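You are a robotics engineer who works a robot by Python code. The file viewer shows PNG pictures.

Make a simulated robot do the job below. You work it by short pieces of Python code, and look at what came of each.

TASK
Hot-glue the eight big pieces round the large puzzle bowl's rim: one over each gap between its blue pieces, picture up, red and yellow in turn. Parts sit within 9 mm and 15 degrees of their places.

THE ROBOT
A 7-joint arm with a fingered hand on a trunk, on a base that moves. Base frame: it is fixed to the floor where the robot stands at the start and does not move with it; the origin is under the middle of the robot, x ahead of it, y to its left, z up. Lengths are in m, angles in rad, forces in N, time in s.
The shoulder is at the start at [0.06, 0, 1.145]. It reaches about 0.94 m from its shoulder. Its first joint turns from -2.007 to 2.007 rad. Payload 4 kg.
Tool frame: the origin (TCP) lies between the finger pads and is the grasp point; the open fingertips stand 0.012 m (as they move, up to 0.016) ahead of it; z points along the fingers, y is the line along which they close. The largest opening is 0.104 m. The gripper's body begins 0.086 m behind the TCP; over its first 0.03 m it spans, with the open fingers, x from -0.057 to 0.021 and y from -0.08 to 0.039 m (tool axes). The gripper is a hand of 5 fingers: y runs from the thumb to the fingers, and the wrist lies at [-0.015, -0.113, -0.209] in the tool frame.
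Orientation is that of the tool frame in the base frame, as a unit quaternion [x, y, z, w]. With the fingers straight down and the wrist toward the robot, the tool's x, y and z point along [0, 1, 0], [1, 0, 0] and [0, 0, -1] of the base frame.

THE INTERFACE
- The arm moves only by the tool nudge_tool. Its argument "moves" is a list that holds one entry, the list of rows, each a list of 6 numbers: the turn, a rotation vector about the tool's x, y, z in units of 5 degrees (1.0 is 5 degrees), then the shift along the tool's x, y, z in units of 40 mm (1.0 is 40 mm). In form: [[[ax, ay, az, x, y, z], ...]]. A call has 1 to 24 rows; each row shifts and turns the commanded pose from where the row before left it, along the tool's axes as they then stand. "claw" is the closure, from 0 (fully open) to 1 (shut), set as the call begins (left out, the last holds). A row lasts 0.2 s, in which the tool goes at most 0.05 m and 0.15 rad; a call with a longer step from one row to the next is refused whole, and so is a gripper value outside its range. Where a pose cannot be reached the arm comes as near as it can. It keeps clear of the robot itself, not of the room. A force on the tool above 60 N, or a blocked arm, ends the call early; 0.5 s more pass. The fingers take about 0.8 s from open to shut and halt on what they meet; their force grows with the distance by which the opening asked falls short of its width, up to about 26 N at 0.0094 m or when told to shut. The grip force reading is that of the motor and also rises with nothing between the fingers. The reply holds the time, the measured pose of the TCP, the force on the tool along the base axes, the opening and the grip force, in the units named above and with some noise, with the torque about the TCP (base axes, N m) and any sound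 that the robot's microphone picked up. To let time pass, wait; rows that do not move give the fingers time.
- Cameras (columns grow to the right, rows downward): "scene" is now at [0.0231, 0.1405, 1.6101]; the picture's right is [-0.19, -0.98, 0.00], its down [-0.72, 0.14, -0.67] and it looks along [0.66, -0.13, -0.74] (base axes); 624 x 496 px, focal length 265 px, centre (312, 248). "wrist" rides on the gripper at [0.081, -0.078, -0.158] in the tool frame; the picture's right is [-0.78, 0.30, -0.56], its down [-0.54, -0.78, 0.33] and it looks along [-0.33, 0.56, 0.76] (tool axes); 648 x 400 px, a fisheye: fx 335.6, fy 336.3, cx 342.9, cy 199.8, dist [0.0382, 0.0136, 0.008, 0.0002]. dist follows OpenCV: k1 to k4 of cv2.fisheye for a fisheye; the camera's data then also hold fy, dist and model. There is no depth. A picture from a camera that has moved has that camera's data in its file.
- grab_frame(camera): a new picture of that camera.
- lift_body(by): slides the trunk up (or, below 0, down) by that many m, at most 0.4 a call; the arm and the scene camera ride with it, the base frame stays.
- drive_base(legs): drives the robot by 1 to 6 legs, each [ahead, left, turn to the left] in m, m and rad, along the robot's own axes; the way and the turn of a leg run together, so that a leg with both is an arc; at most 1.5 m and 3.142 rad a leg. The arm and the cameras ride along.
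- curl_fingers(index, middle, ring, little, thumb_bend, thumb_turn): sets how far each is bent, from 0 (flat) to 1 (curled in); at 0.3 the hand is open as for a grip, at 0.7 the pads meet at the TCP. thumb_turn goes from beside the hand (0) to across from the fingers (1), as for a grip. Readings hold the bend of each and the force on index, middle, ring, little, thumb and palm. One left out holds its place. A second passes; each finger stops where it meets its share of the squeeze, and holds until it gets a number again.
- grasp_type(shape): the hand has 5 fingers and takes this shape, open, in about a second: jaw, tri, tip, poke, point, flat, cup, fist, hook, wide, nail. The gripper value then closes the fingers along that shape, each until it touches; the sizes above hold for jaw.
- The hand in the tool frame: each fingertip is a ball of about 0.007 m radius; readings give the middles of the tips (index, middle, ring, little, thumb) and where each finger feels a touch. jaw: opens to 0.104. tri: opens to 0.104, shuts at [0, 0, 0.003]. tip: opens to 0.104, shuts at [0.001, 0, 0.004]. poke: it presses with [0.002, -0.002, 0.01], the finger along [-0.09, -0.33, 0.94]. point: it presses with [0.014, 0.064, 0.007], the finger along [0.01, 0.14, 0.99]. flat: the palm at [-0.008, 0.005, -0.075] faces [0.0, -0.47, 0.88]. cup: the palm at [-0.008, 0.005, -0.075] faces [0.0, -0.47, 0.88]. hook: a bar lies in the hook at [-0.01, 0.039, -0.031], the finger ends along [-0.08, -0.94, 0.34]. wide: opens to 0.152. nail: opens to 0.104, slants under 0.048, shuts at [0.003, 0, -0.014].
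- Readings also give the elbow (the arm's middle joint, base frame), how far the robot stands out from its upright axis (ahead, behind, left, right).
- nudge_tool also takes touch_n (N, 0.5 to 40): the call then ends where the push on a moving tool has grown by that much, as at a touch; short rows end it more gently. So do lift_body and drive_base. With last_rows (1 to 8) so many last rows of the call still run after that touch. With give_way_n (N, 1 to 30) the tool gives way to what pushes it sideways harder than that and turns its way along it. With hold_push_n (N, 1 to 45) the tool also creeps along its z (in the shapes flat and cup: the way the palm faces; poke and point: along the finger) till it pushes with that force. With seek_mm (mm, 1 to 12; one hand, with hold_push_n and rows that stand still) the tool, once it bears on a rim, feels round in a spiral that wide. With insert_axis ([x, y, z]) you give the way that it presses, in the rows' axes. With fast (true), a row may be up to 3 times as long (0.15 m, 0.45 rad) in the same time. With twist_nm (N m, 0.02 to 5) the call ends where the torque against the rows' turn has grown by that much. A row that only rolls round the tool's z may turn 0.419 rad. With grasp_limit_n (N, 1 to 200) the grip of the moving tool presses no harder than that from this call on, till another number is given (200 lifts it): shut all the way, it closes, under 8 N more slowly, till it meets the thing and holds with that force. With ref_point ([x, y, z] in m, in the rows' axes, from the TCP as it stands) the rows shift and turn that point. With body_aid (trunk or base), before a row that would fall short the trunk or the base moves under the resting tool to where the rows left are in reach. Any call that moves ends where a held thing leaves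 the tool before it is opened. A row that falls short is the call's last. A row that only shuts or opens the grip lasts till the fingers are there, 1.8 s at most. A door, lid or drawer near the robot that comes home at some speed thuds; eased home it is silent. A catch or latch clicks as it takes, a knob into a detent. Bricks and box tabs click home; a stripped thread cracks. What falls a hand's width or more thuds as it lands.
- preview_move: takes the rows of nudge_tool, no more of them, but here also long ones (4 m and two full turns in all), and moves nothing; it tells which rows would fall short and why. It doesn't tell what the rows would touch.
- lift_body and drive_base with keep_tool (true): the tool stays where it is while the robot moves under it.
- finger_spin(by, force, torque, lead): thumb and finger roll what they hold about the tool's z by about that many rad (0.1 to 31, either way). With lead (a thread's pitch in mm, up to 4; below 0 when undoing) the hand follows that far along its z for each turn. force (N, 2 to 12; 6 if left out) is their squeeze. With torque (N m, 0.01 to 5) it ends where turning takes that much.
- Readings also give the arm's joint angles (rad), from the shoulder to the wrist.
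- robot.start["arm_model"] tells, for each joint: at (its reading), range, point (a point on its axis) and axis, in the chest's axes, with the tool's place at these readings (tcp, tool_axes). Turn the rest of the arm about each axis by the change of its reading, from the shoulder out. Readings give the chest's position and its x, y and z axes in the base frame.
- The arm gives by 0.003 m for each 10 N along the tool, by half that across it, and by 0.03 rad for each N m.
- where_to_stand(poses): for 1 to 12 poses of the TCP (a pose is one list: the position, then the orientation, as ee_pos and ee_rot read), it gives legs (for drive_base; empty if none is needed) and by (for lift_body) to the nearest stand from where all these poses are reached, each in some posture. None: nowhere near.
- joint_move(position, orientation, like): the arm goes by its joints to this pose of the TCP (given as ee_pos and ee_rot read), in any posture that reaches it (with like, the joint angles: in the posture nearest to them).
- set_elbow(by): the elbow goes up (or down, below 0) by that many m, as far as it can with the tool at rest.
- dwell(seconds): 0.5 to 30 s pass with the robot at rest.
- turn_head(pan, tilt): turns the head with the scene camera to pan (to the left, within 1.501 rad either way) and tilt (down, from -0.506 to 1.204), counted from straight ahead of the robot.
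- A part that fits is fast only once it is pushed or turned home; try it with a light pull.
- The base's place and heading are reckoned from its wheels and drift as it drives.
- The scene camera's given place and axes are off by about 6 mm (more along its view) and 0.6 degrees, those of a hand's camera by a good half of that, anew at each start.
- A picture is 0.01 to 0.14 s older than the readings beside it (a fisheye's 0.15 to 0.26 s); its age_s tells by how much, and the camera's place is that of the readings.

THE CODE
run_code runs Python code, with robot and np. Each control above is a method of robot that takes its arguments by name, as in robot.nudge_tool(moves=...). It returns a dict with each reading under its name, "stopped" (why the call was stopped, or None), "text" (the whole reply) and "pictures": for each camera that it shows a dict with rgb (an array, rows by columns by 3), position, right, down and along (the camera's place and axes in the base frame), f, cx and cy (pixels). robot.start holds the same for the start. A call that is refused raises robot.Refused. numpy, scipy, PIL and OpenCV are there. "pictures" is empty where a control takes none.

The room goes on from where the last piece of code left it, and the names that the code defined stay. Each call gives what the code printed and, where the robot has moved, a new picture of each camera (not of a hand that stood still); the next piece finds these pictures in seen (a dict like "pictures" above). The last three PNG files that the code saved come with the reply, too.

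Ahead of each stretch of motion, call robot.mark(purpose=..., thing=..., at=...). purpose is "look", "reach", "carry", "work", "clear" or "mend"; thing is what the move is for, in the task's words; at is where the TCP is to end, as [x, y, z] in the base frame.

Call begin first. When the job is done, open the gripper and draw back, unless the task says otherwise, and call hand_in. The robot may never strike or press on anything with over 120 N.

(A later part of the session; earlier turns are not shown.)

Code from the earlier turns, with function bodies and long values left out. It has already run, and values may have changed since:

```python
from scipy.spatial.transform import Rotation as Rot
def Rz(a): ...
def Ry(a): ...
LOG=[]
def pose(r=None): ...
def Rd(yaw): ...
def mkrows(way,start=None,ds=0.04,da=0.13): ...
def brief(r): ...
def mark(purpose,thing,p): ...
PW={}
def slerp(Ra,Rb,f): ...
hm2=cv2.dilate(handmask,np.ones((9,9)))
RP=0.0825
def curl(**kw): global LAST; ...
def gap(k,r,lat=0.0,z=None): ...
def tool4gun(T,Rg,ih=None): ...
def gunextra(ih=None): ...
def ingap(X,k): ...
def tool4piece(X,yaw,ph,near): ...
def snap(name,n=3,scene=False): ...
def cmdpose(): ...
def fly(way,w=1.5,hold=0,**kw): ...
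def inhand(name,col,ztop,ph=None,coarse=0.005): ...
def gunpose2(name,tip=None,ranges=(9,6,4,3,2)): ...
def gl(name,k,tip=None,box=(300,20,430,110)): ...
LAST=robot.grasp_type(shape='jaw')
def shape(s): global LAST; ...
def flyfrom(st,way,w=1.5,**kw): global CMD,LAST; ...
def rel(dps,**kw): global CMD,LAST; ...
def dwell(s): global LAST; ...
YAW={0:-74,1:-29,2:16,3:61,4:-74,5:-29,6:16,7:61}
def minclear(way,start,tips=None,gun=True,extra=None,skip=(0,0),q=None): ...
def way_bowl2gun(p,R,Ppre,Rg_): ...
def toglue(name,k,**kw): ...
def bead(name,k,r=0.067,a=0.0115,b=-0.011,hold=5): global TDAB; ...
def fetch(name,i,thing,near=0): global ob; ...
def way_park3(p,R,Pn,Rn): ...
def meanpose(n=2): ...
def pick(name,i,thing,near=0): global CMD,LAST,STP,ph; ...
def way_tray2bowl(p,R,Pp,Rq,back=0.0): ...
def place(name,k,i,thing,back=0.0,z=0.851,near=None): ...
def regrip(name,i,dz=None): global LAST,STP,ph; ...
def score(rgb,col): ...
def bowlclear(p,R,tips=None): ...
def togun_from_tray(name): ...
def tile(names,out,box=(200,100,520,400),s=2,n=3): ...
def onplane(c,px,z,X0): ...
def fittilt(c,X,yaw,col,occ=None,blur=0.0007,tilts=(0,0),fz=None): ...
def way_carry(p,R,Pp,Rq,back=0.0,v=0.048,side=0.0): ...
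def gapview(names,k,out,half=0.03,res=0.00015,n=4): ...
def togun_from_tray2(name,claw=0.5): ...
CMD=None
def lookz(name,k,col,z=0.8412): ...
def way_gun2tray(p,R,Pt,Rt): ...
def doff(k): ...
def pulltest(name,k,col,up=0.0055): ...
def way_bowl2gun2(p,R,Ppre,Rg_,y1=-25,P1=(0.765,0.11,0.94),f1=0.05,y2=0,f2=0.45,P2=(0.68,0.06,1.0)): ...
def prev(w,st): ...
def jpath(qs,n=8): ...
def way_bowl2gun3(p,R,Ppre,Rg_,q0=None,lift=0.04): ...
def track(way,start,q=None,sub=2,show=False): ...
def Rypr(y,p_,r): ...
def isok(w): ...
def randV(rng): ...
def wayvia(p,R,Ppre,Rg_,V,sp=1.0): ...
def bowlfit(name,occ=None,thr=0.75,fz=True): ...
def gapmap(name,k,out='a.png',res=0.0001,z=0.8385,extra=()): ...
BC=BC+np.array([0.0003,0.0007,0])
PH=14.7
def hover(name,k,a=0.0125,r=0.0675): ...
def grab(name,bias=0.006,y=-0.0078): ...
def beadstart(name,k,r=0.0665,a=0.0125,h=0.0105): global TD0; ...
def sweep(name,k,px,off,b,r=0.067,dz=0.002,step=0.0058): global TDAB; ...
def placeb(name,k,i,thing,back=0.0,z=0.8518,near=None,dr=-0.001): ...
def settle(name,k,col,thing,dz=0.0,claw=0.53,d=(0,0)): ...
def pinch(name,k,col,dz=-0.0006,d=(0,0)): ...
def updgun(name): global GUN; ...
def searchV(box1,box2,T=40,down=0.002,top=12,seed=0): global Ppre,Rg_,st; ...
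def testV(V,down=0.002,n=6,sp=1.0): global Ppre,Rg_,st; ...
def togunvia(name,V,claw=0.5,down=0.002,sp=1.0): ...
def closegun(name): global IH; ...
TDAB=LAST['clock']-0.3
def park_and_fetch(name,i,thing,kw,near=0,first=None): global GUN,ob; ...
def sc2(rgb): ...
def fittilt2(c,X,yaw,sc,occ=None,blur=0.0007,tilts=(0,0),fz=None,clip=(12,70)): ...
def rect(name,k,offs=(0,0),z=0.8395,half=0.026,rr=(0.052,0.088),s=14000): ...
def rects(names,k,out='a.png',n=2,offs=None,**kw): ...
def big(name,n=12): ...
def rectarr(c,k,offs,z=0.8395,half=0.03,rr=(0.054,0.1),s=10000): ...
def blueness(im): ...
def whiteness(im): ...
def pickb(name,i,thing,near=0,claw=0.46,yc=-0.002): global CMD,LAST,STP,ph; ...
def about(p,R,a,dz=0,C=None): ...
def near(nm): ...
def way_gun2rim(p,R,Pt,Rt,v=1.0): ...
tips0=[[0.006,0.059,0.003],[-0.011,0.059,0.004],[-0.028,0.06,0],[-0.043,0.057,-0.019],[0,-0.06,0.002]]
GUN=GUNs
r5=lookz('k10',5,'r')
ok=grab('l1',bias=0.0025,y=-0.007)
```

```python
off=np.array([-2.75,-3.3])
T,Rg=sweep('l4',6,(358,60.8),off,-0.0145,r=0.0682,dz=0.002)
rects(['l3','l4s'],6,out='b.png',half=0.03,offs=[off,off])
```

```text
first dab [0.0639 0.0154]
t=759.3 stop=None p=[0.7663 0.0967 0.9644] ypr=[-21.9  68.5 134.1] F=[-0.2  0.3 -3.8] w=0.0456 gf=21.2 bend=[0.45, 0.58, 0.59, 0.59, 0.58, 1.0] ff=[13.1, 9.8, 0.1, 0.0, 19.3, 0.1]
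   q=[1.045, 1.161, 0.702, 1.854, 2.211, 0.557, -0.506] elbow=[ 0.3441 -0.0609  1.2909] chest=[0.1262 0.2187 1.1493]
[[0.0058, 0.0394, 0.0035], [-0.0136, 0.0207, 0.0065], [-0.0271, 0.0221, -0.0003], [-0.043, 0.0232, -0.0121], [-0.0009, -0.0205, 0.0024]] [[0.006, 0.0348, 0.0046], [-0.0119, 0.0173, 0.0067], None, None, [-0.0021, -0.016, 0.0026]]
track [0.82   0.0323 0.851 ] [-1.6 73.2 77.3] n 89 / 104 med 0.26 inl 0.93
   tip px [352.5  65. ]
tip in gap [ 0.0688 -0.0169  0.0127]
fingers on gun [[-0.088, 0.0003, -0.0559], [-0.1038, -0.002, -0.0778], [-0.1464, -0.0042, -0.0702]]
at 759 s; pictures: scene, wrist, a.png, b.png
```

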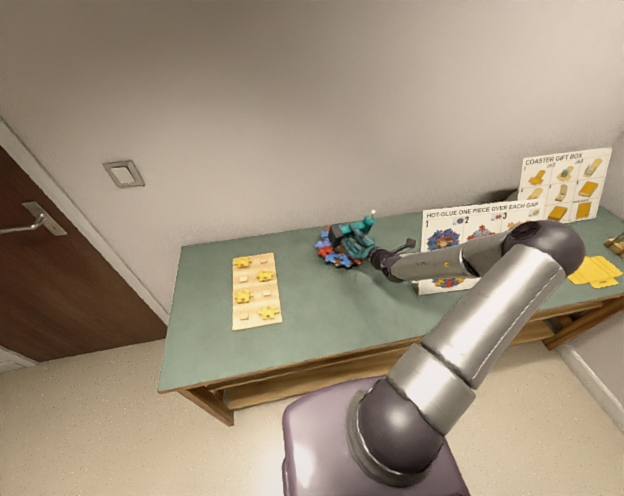

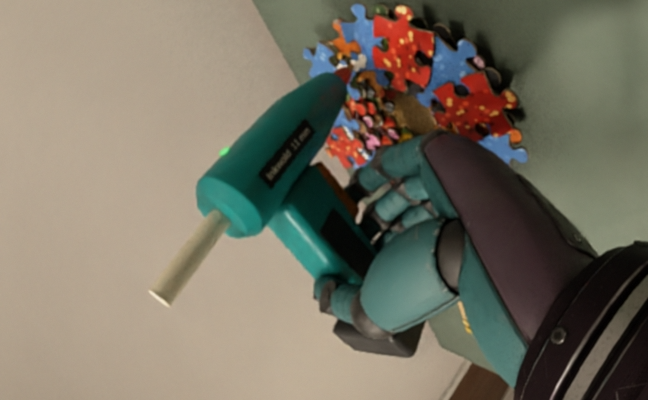

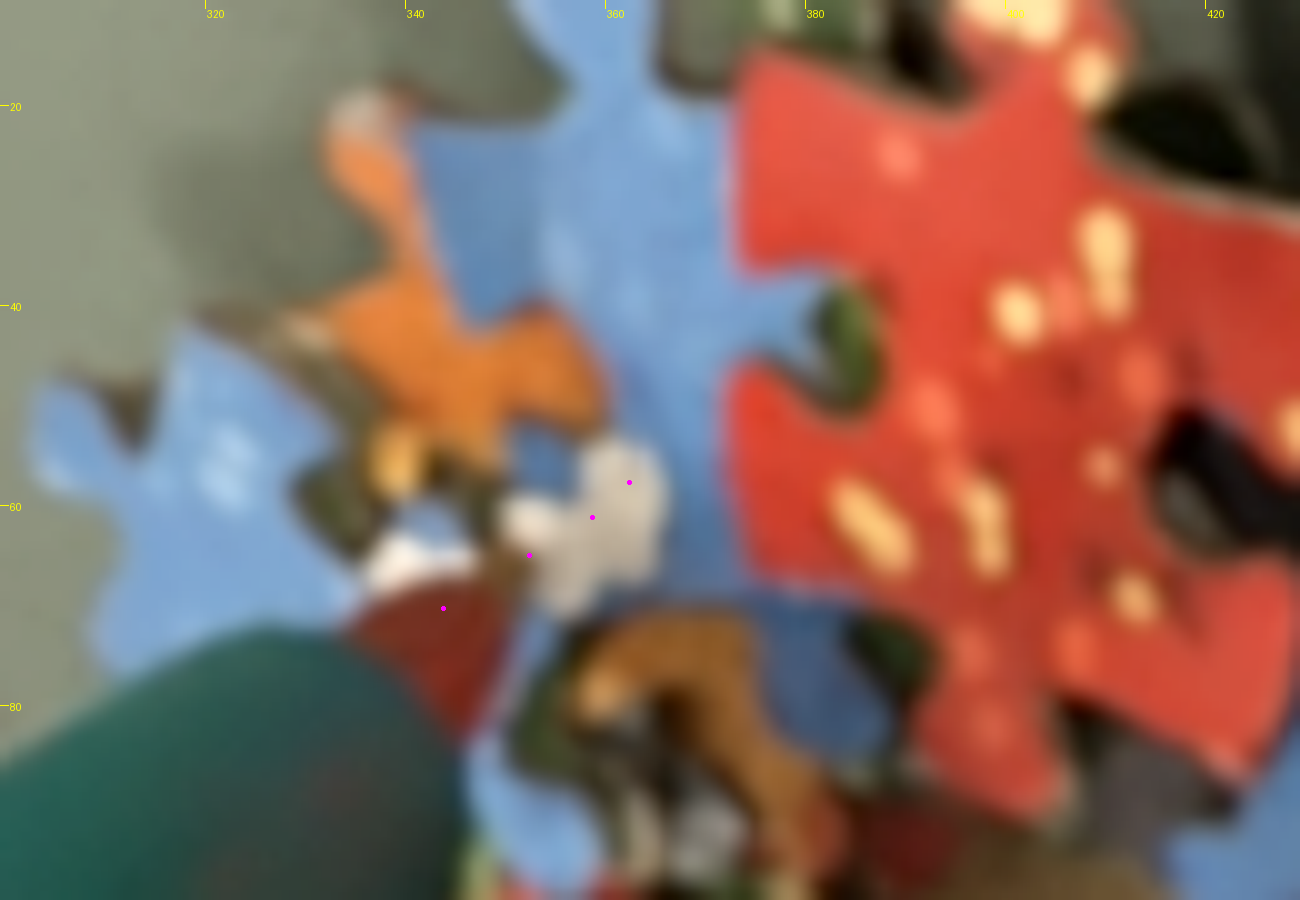

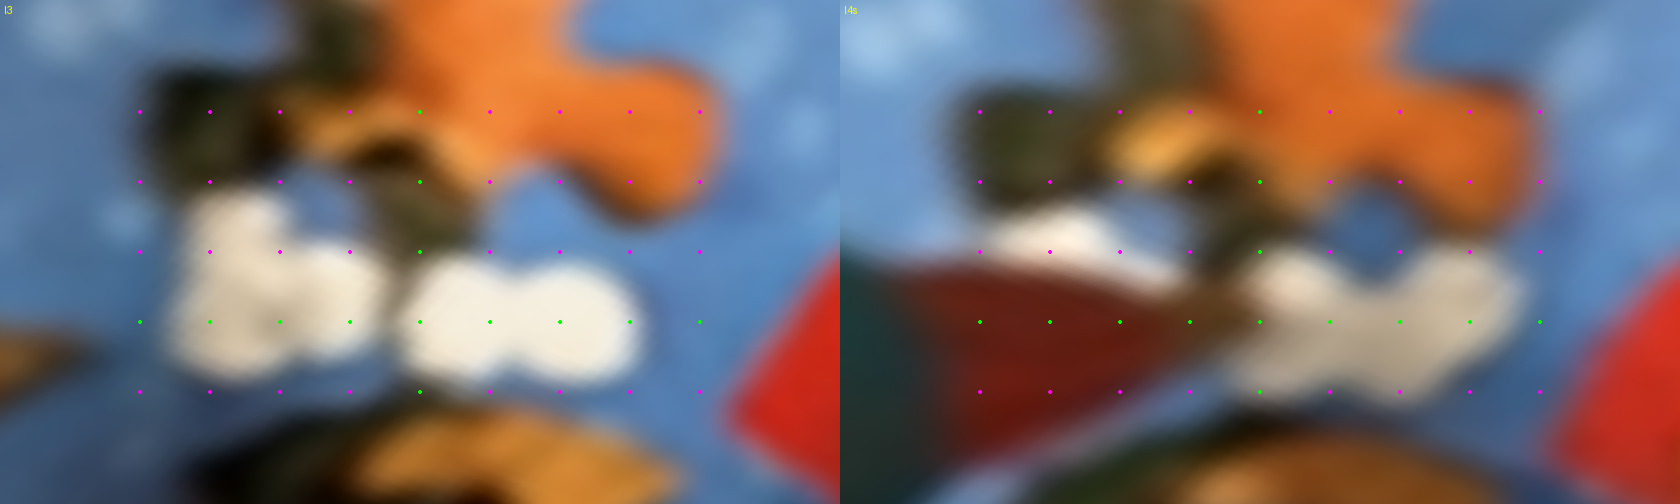

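```python
def park(name,kw,first=None):
    global GUN
    Rpk=Rz(1.5)@Ry(0.8); Th=np.array([0.503,0.149,0.8695+0.001])-Rpk@[-0.1245,0,-0.07]
    Pn,Rn=tool4gun(Th,Rpk); p,R=st=cmdpose()
    w=[(p+[0,0,0.001],R,1,1,1.3)]+way_park3(p,R,Pn,Rn) if first is None else [(p+[0,0,first],R,0.008)]+way_park3(p+[0,0,first],R,Pn,Rn)
    minclear(w,st,None,False,gunextra(),(3,2))
    mark('carry','glue gun',Pn)
    fly(w,**kw)
    snap(name+'a',1)
    T,Rg=gunpose2(name+'a'); e=Rot.from_matrix(Rg).as_euler('ZYX',degrees=True)
    zb=(T+np.array([[s,y,-0.1395] for s in(-0.153,-0.067) for y in(-0.024,0.024)])@Rg.T)[:,2]; print('base corners z',zb)
    if LAST['stopped'] or abs(e[1])>7 or abs(e[2])>7 or zb.min()>0.8045: print('NOT RELEASED'); return False
    GUN={'tip':np.r_[T[:2],0.9395],'R':Rz(e[0])}; return True
ok=park('l5',dict(grasp_limit_n=14))
if ok:
    Pt,Rt=tool4piece(r5[0],r5[1],(np.array([0.0005,-0.0025,0.0102]),Rd(0).T@Rz(90)),-29); Pt[2]=0.8514; PR5=(Pt,Rt)
    st=cmdpose(); w=way_gun2rim(*st,Pt+[0,0,0.024],Rt); minclear(w,st,tips=tips0,skip=(4,0))
    mark('reach','red piece',Pt)
    fly(w,claw=0,grasp_limit_n=200)
    if not LAST['stopped']:
        shape('tri')
        r=lookz('l6',5,'r'); print('age',LAST['clock']-TDAB)
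        rects(['l6'],6,out='b.png',offs=[(0,0)],half=0.035,rr=(0.045,0.095))
```

```text
rows 11 {'table': (22, 8), 'bowl': (35, 3)} ik 0.0002 dq [0.3 0.2 0.4 0.3 1.2 0.7 1.1] q [ 1.28  1.34  0.36  1.8   0.93  1.16 -1.6 ]
t=761.9 stop=None p=[0.5016 0.1446 0.8782] ypr=[ 3.1 -6.7 76.4] F=[-0.5 -0.8 -4. ] w=0.048 gf=15.3 bend=[0.43, 0.58, 0.59, 0.59, 0.58, 1.0] ff=[8.9, 6.4, 0.0, 0.1, 15.1, 0.0]
   q=[1.281, 1.349, 0.367, 1.799, 0.93, 1.166, -1.593] elbow=[ 0.2783 -0.1111  1.2274] chest=[0.1255 0.2177 1.1493]
   err mm [0.1 1.3 3.6] deg [ 0.47  0.31 -0.05]
   rows 11 fast took 2.6
track [0.6274 0.1544 0.943 ] [ 2.1 -0.1  0.4] n 95 / 104 med 0.25 inl 0.97
   tip px [349.   64.3]
base corners z [0.803  0.8033 0.8032 0.8035]
   rows 11 {'table': (63, 10), 'card': (47, 6), 'bowl': (18, 10), 'gun': (65, 4)} ik 0.0001 dq [1.9 1.1 1.8 0.5 0.6 1.4 1.4] q [ 0.05  0.98 -0.36  1.49  0.81  0.12 -0.43]
t=765.6 stop=None p=[0.7811 0.0282 0.8721] ypr=[-29.5  -0.2  -0.1] F=[ 0.   0.  -0.2] w=0.0965 gf=0.0 bend=[0.31, 0.3, 0.3, 0.3, 0.35, 0.97] ff=[0.1, 0.0, 0.0, 0.0, 0.1, 0.0]
   q=[0.082, 0.979, -0.305, 1.492, 0.654, 0.082, -0.3] elbow=[0.4739 0.192  1.3453] chest=[0.1271 0.2185 1.1489]
   err mm [-0.2 -0.6 -3.3] deg [-0.18 -0.14 -0.14]
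   rows 11 fast took 3.7
t=766.5 stop=None p=[0.7811 0.028  0.8721] ypr=[-29.5  -0.2  -0.2] F=[ 0.4 -0.6  0. ] w=0.0964 gf=0.1 bend=[0.31, 0.3, 0.93, 0.92, 0.35, 0.97] ff=[0.0, 0.0, 0.0, 0.1, 0.0, 0.0]
   q=[0.082, 0.979, -0.305, 1.492, 0.654, 0.082, -0.3] elbow=[0.4739 0.192  1.3453] chest=[0.1271 0.2185 1.1489]
ring offsets [[7.0, -1.9, -2.4, 0.4, 0.9]]
piece in gap [0.0832 0.0028] 1.5 [0.89 0.97] uv err [ 0.002 -0.002]
age 7.5
at 767 s; pictures: scene, wrist, a.png, b.png
```

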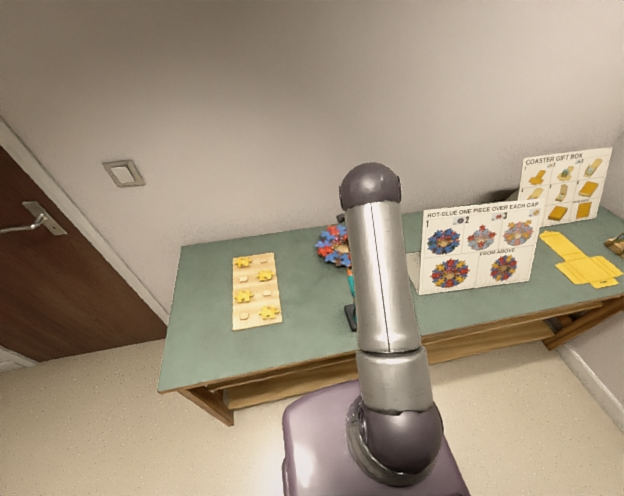

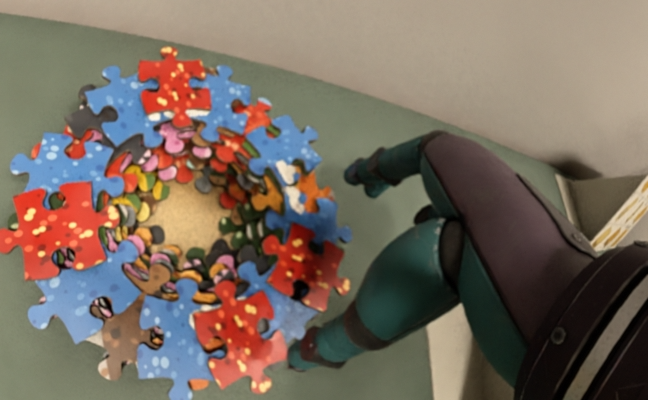

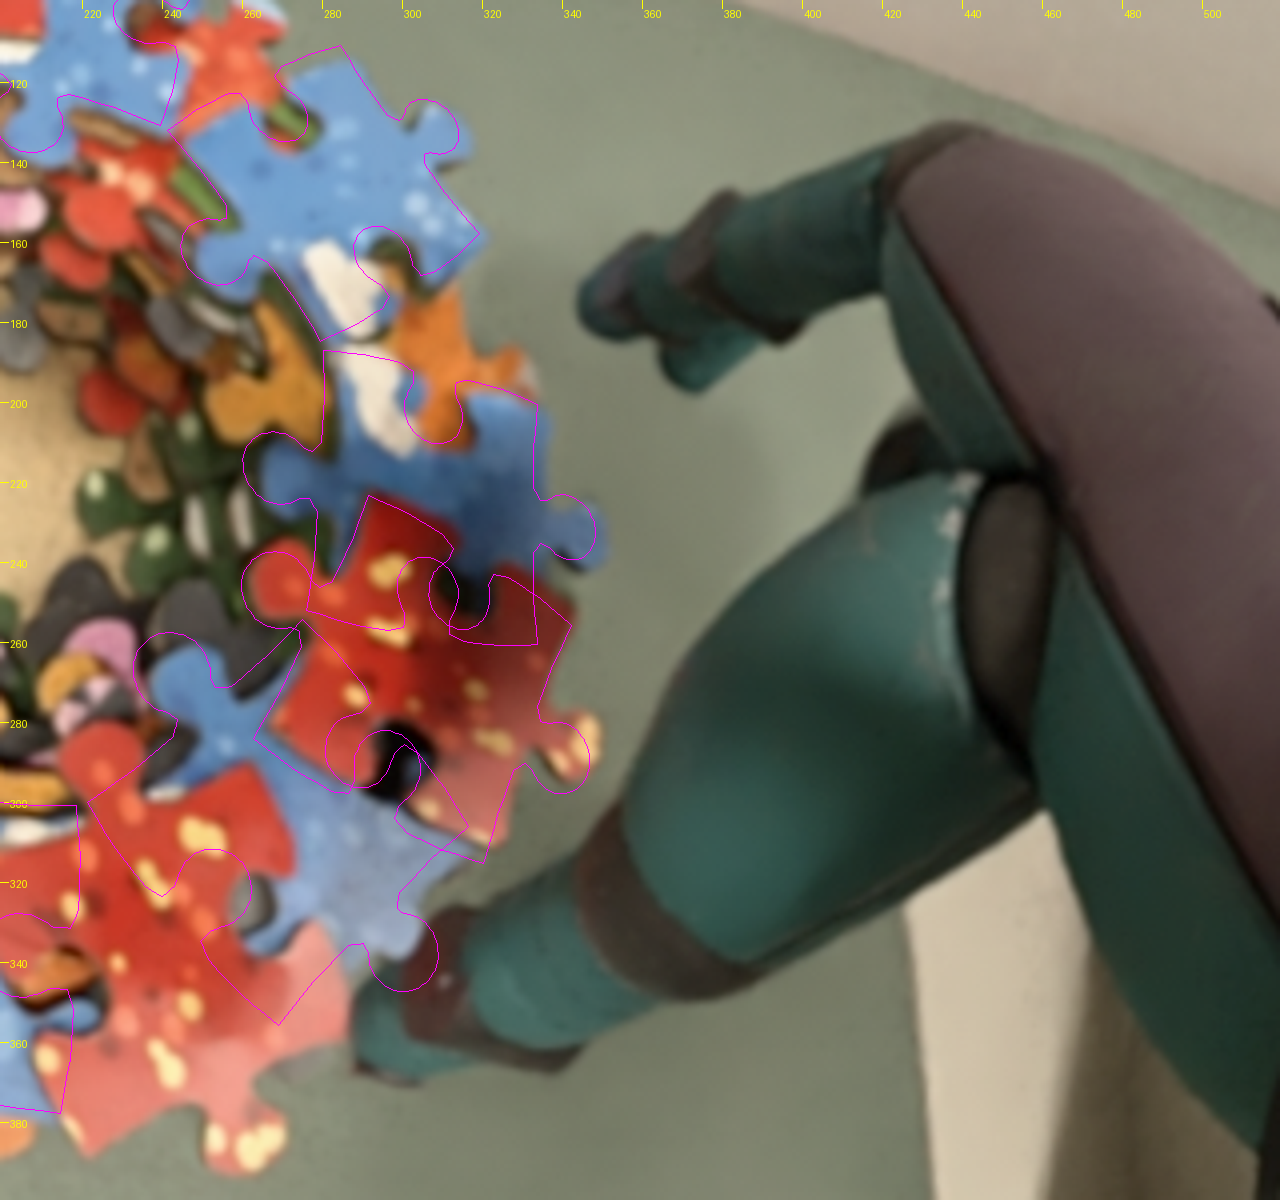

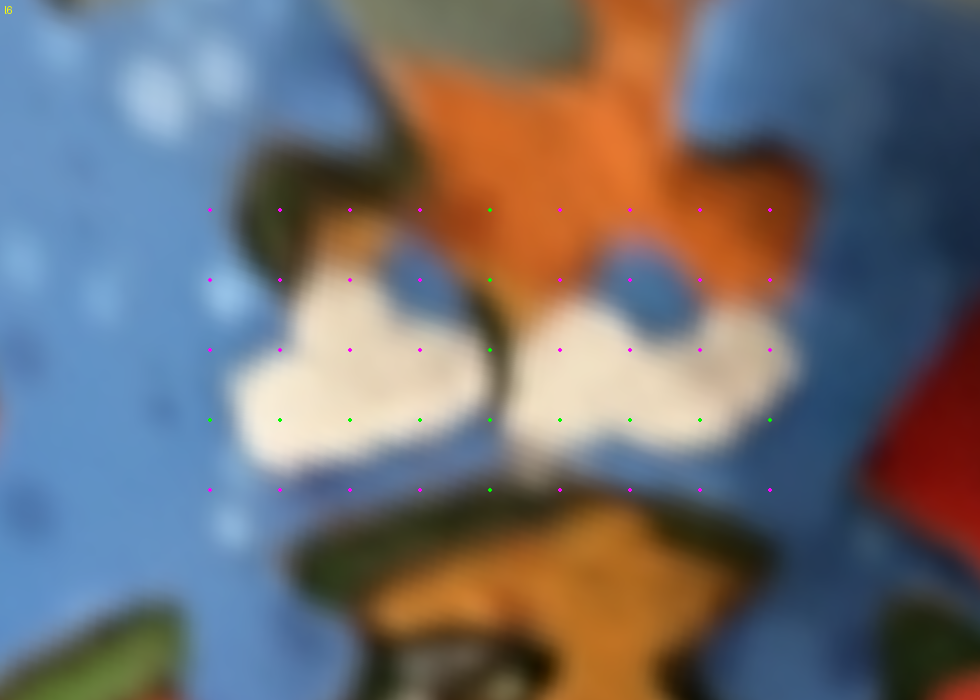

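```python
def goto(st,way,**kw):
    global LAST,CMD
    rows=mkrows(way,start=st,ds=1,da=9); r=robot.nudge_tool(moves=[rows],**kw); LAST=r; LOG.append(r)
    CMD=None if r['stopped'] else (np.array(way[-1][0],float),way[-1][1]); brief(r); return r
Pt,Rt=PR5; p=PW['l6'][0]; R=cmdpose()[1]; print(p,Pt)
goto((p,R),[(p+(Pt-p)*[0.75,0.75,0.15],slerp(R,Rt,0.75)),(p+(Pt-p)*[1,1,0.55],Rt),(Pt,Rt)],claw=0.54,grasp_limit_n=200)
print(LAST['fingertips'],LAST.get('touch'))
r=lookz('l7',5,'r'); p,R=PW['l7']; print(p,'in tool',R.T@(r[0]-p),'age',LAST['clock']-TDAB)
```

```text
[0.7805 0.0266 0.8733] [0.7813 0.0287 0.8514]
t=769.8 stop=None p=[0.7824 0.0289 0.8536] ypr=[-29.5  -0.2  -0.1] F=[-0.2  1.3 -0.2] w=0.0477 gf=0.0 bend=[0.51, 0.52, 0.95, 0.96, 0.52, 1.0] ff=[0.1, 0.0, 0.1, 0.0, 0.0, 0.0]
   q=[0.101, 1.018, -0.272, 1.482, 0.651, 0.044, -0.304] elbow=[0.4782 0.1878 1.3313] chest=[0.1272 0.2186 1.1489]
[[0.0091, 0.0306, 0.0038], [-0.0088, 0.03, 0.0033], [-0.0254, -0.0069, -0.0565], [-0.0374, -0.0086, -0.0617], [0.0002, -0.0297, 0.0032]] None
ring offsets [[7.0, 0.1, -1.2, 0.3, 0.9]]
piece in gap [0.0814 0.0032] 0.7 [0.95 0.66] uv err [ 0.0033 -0.0007]
[0.7825 0.0301 0.8545] in tool [ 0.0001 -0.0024  0.0133] age 10.799999999999955
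at 770 s; pictures: scene, wrist, a.png
```

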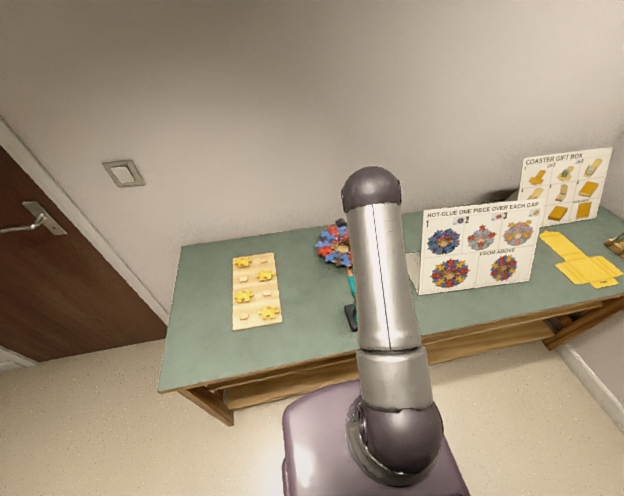

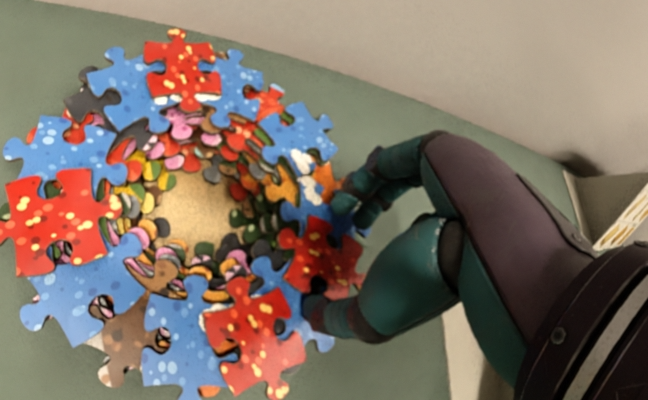

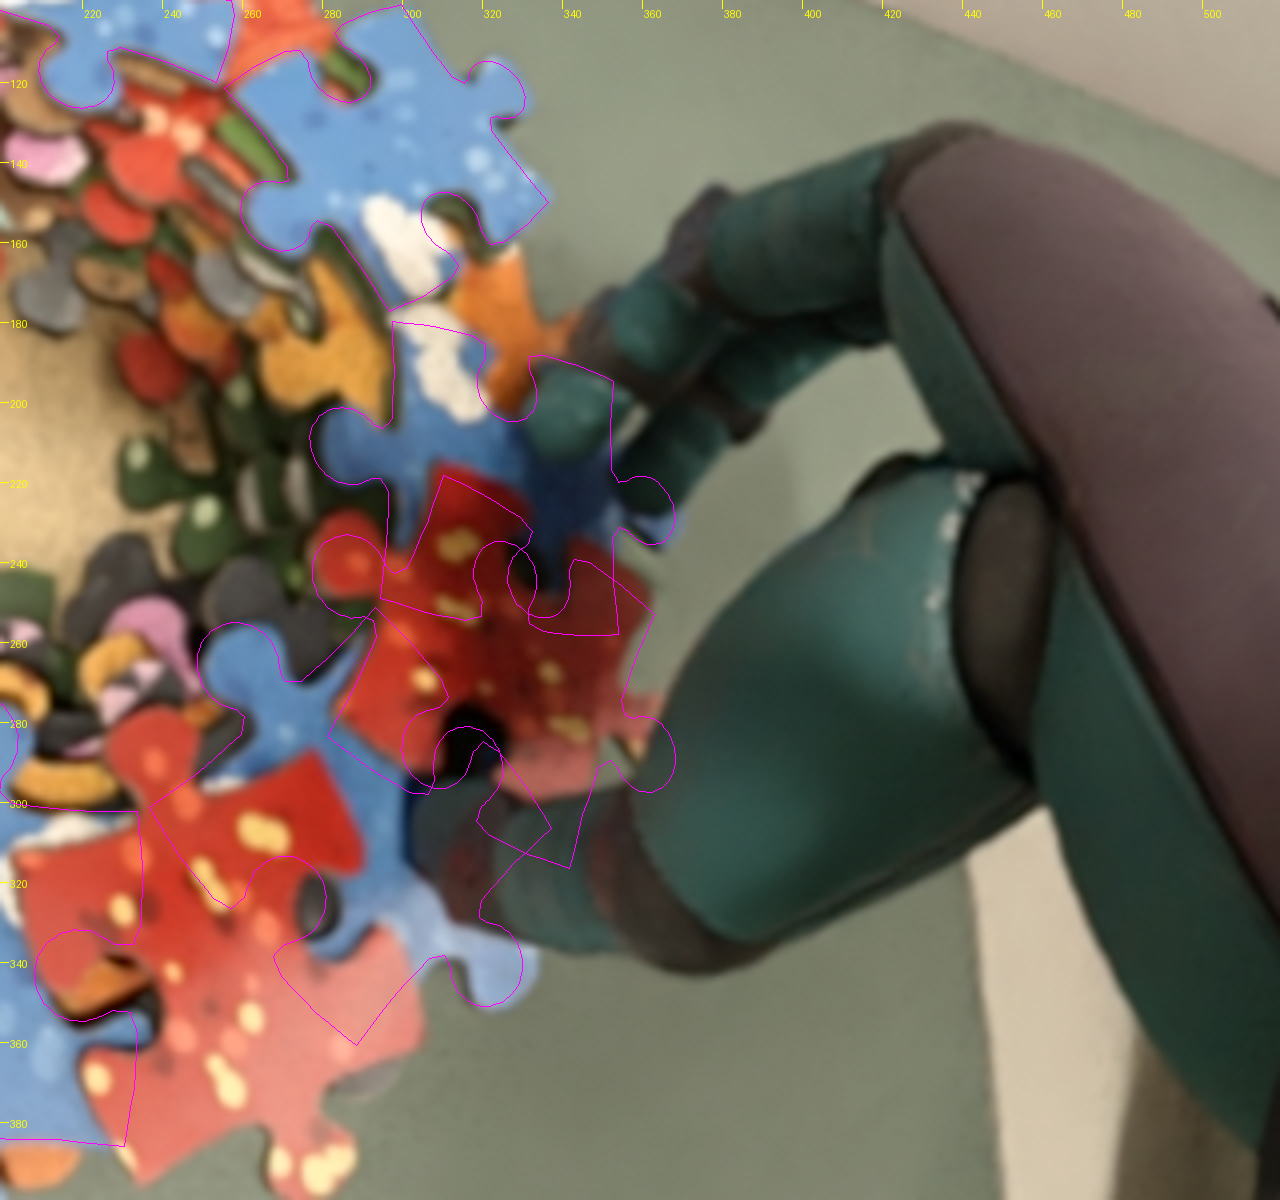

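```python
rel([[0,0,-0.0028],[0,0,0]],claw=1,grasp_limit_n=7.5); t=LAST.get('touch'); f=LAST['finger forces']; print(LAST['fingertips'],t,'age',LAST['clock']-TDAB)
snap('l8',3); p,R=PW['l8']; R=slerp(R,CMD[1],0.5); print(p)
ph=inhand('l8','r',p[2]-0.8412,(np.array([0,-0.0025,0.0105]),Rd(0).T@Rz(90)),coarse=0.002)
good=t is not None and t[4] is not None and t[0] is not None and t[1] is not None and f[4]>5.5 and 0.024<LAST['grip_width']<0.034
print('good',good)
if good:
    Pp,Rq=tool4piece(gap(6,RP-0.0005),PH+45*6,ph,YAW[6]); Pp[2]=p[2]
    ang=np.degrees(np.arctan2(*(Pp-BC)[1::-1])-np.arctan2(*(p-BC)[1::-1])); corr_=Pp-about(p,R,ang)[0]
    def wp(f_,dz): return (about(p,R,ang*f_,dz)[0]+corr_*f_,slerp(R,Rq,f_))
    w=[wp(0.02,0.0065)+(0.005,)]+[wp(f_,0.0075)+(0.03,0.145) for f_ in(0.25,0.5,0.75)]+[wp(1,0.0055)+(0.02,0.13),wp(1,-0.0003)+(0.004,)]
    mark('carry','red piece',Pp)
    flyfrom((p,R),w); print(LAST['fingertips'],LAST.get('touch'),'age',LAST['clock']-TDAB)
    r=lookz('l9',6,'r'); print(PW['l9'][0])
```

```text
t=770.9 stop=None p=[0.7832 0.0285 0.8521] ypr=[-29.5  -0.4  -0. ] F=[ 1.1 -1.4  4.4] w=0.0278 gf=1.1 bend=[0.61, 0.59, 0.95, 0.96, 0.58, 1.0] ff=[4.7, 0.1, 0.1, 0.0, 0.7, 0.1]
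   q=[0.101, 1.025, -0.271, 1.475, 0.651, 0.04, -0.302] elbow=[0.4827 0.1903 1.3308] chest=[0.1268 0.2186 1.1489]
[[0.0094, 0.018, 0.0053], [-0.008, 0.0213, 0.004], [-0.0251, -0.007, -0.0553], [-0.036, -0.0083, -0.062], [-0.0002, -0.0249, 0.0034]] [[0.0091, 0.0183, 0.0099], None, None, None, [-0.0017, -0.0261, 0.011]] age 11.899999999999977
[0.7838 0.0297 0.8525]
in hand [-0.0008 -0.0037  0.0113] -0.5 0.94 0.54
good False
at 771 s; pictures: scene, wrist
```

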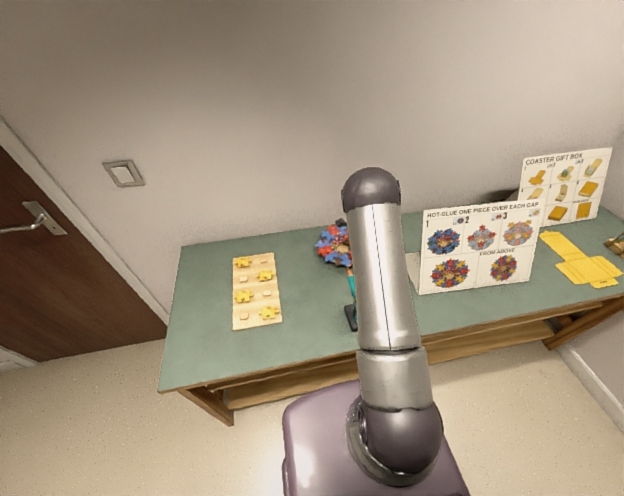

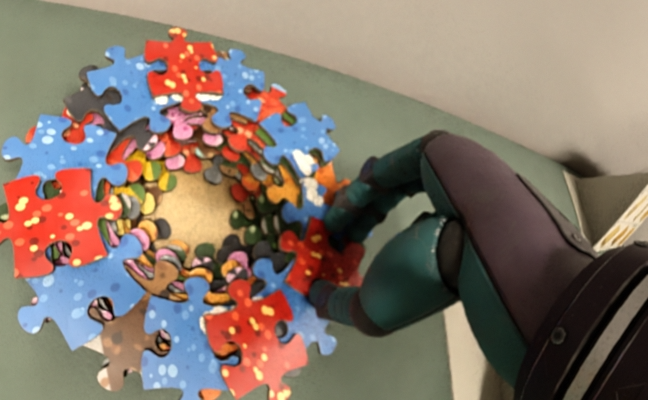

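```python
def swing(name,k,col,thing):
    global ph
    t=LAST.get('touch'); f=LAST['finger forces']; print(LAST['fingertips'],t,'age',LAST['clock']-TDAB)
    snap(name,3); p,R=PW[name]; R=slerp(R,CMD[1],0.5); print(p)
    ph=inhand(name,col,p[2]-0.8412,(np.array([0,-0.0025,0.0105]),Rd(0).T@Rz(90)),coarse=0.002)
    good=t is not None and t[4] is not None and t[0] is not None and t[1] is not None and f[4]>5.0 and 0.024<LAST['grip_width']<0.034
    print('good',good)
    if not good: return None
    Pp,Rq=tool4piece(gap(k,RP-0.0005),PH+45*k,ph,YAW[k]); Pp[2]=p[2]
    ang=np.degrees(np.arctan2(*(Pp-BC)[1::-1])-np.arctan2(*(p-BC)[1::-1])); corr_=Pp-about(p,R,ang)[0]
    def wp(f_,dz): return (about(p,R,ang*f_,dz)[0]+corr_*f_,slerp(R,Rq,f_))
    w=[wp(0.02,0.0075)+(0.005,)]+[wp(f_,0.0085)+(0.03,0.145) for f_ in(0.25,0.5,0.75)]+[wp(1,0.006)+(0.02,0.13),wp(1,0.0002)+(0.004,)]
    mark('carry',thing,Pp)
    flyfrom((p,R),w); print(LAST['fingertips'],LAST.get('touch'),'age',LAST['clock']-TDAB)
    r=lookz(name+'c',k,col); print(PW[name+'c'][0]); return r
rel([[0,0,0.0003],[0,0,0],[0,0,0]])
r=swing('l9',6,'r','red piece')
```

```text
t=772.1 stop=None p=[0.7821 0.03   0.8524] ypr=[-29.5  -0.4  -0. ] F=[0.1 0.3 5.3] w=0.025 gf=7.2 bend=[0.61, 0.59, 1.0, 1.0, 0.59, 1.0] ff=[4.9, 3.7, 0.0, 0.0, 8.6, 0.0]
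   q=[0.099, 1.023, -0.272, 1.475, 0.651, 0.044, -0.302] elbow=[0.4835 0.1888 1.3278] chest=[0.1267 0.2188 1.1489]
[[0.0092, 0.0184, 0.0046], [-0.0087, 0.0205, 0.0038], [-0.0248, -0.0071, -0.0631], [-0.0365, -0.007, -0.0697], [-0.0005, -0.0247, 0.003]] [[0.0091, 0.0172, 0.0111], [-0.0086, 0.0194, 0.0129], None, None, [-0.0026, -0.0277, 0.0118]] age 13.100000000000023
[0.7831 0.0299 0.8527]
in hand [-0.001  -0.0049  0.0115] -1.7 0.94 0.55
good True
t=774.4 stop=None p=[0.8408 0.0254 0.8527] ypr=[13.   0.1 -0.2] F=[-0.9  0.4  2.5] w=0.0244 gf=7.3 bend=[0.61, 0.59, 1.0, 1.0, 0.59, 1.0] ff=[3.6, 2.9, 0.0, 0.1, 10.0, 0.1]
   q=[0.579, 1.206, 0.358, 1.073, 0.246, 0.401, -0.967] elbow=[0.4555 0.039  1.2733] chest=[0.1267 0.2179 1.149 ]
   err mm [-3.3 -0.6 -0.2] rows 10 took 2.3
[[0.0092, 0.0184, 0.0046], [-0.0087, 0.0205, 0.0038], [-0.0245, -0.0047, -0.0654], [-0.0372, -0.0046, -0.0706], [-0.0001, -0.0256, 0.0038]] [[0.0104, 0.0176, 0.0121], [-0.0102, 0.0199, 0.0118], None, None, [-0.0016, -0.0271, 0.0121]] age 15.399999999999977
ring offsets []
piece in gap [ 0.081  -0.0028] 0.1 [0.9 0.5] uv err [-0.0031  0.0008]
[0.8413 0.0265 0.8527]
at 774 s; pictures: scene, wrist, a.png
```

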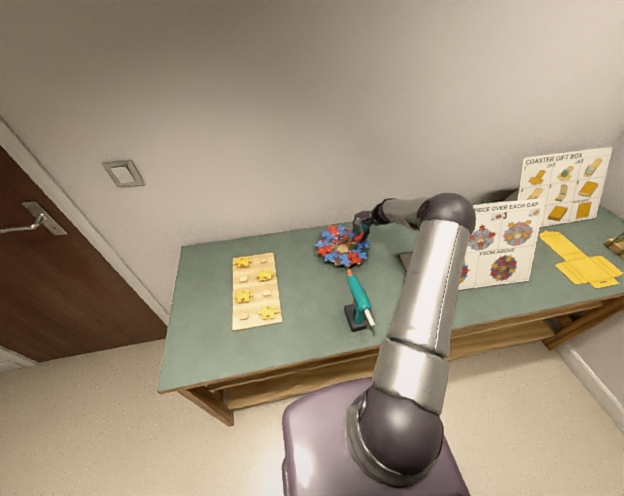

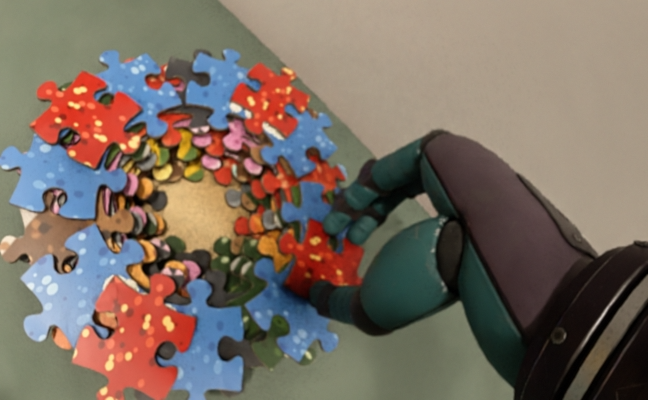

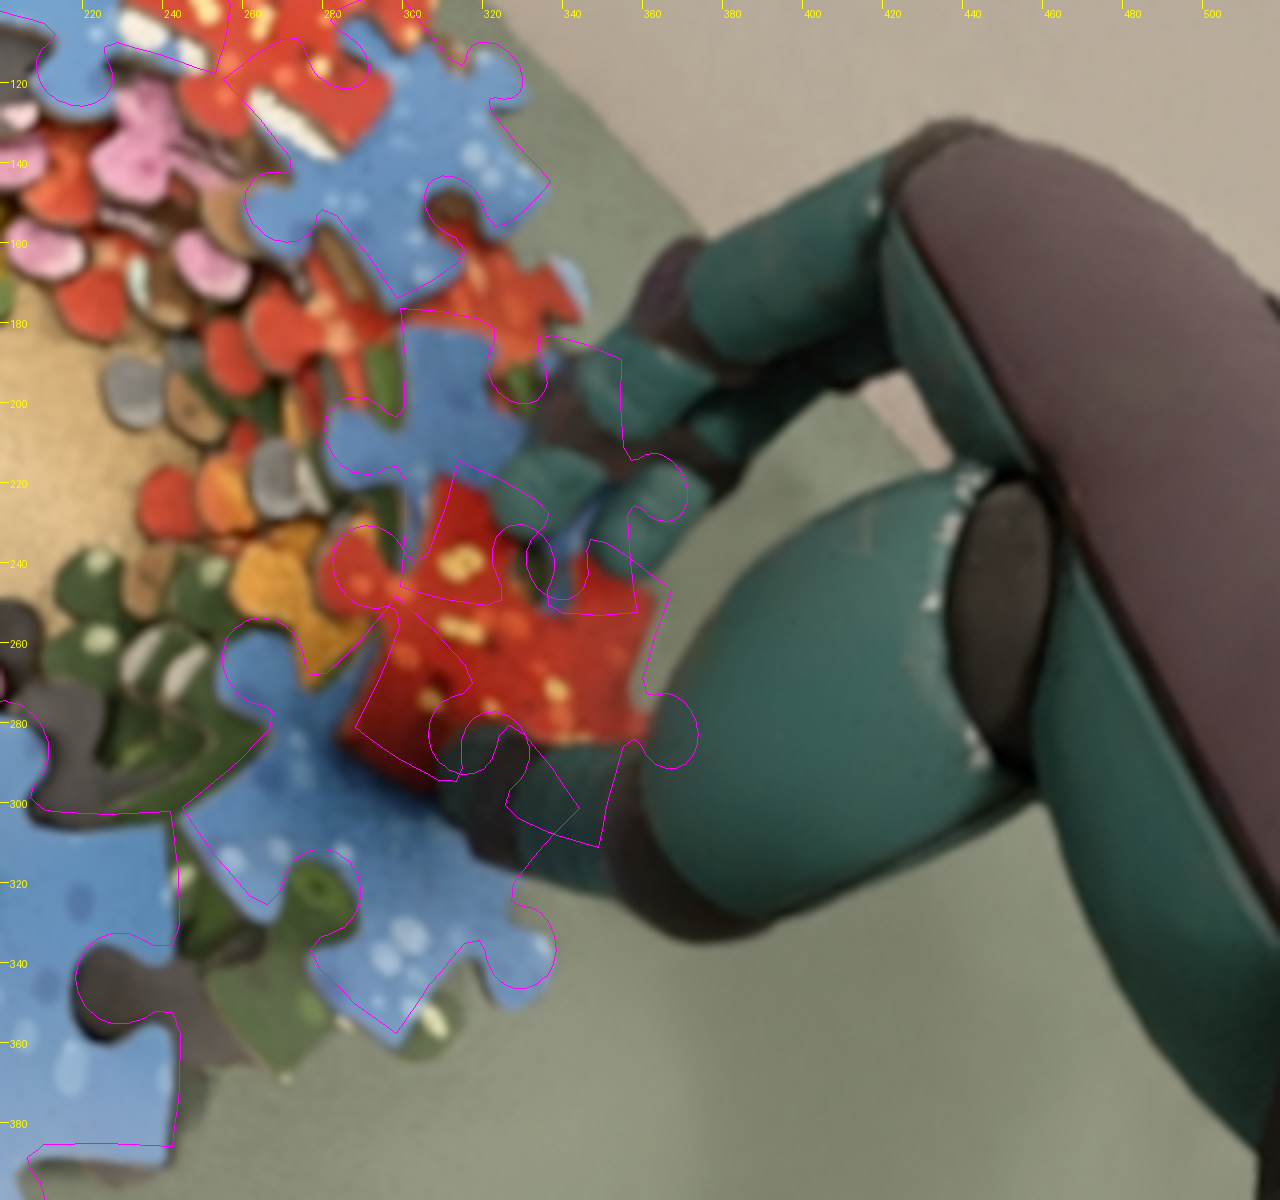

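```python
mark('work','red piece',pose()[0])
rel([[0,0,-0.0008]]); print('age',LAST['clock']-TDAB)
dwell(25)
r=lookz('l10',6,'r')
r=pulltest('l11',6,'r',up=0.006)
tile(['l10','l11'],'b.png',box=(220,160,400,370),s=4,n=2)
```

```text
t=774.8 stop=None p=[0.8425 0.0265 0.8541] ypr=[13.2  0.2 -0. ] F=[-2.8  0.8  5.4] w=0.0237 gf=7.2 bend=[0.62, 0.59, 1.0, 1.0, 0.59, 1.0] ff=[3.8, 2.7, 0.1, 0.0, 10.8, 0.0]
   q=[0.578, 1.211, 0.356, 1.066, 0.246, 0.407, -0.965] elbow=[0.4573 0.0416 1.274 ] chest=[0.1251 0.2197 1.1488]
age 15.799999999999955
t=799.8 stop=None p=[0.8435 0.0245 0.8522] ypr=[13.2  0.   0. ] F=[-1.   0.5  5.5] w=0.0237 gf=7.4 bend=[0.62, 0.59, 1.0, 1.0, 0.59, 1.0] ff=[3.9, 3.7, 0.1, 0.0, 11.1, 0.0]
   q=[0.578, 1.211, 0.356, 1.063, 0.244, 0.408, -0.965] elbow=[0.4608 0.0407 1.2716] chest=[0.1253 0.2197 1.1487]
ring offsets []
piece in gap [ 0.0814 -0.0018] 0.4 [0.92 0.52] uv err [-0.002   0.0006]
t=801.3 stop=None p=[0.8432 0.0284 0.8554] ypr=[13.2  0.   0. ] F=[-0.7  0.  -2.3] w=0.0238 gf=7.7 bend=[0.62, 0.59, 1.0, 1.0, 0.59, 1.0] ff=[3.1, 3.8, 0.1, 0.0, 10.3, 0.1]
   q=[0.578, 1.203, 0.358, 1.073, 0.246, 0.405, -0.965] elbow=[0.4588 0.0388 1.2753] chest=[0.1261 0.2179 1.1493]
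[[0.0088, 0.0173, 0.0048], [-0.0087, 0.0205, 0.0038], [-0.0245, -0.0047, -0.0654], [-0.0372, -0.0046, -0.0706], [-0.0005, -0.0251, 0.0044]] [[0.0097, 0.0178, 0.0119], [-0.0088, 0.0185, 0.0115], None, None, [-0.0007, -0.0279, 0.0116]]
ring offsets []
piece in gap [ 0.083  -0.0005] 0.5 [0.91 0.56] uv err [-0.0003 -0.0007]
[0.8433 0.0262 0.8558]
at 801 s; pictures: scene, wrist, a.png, b.png
```

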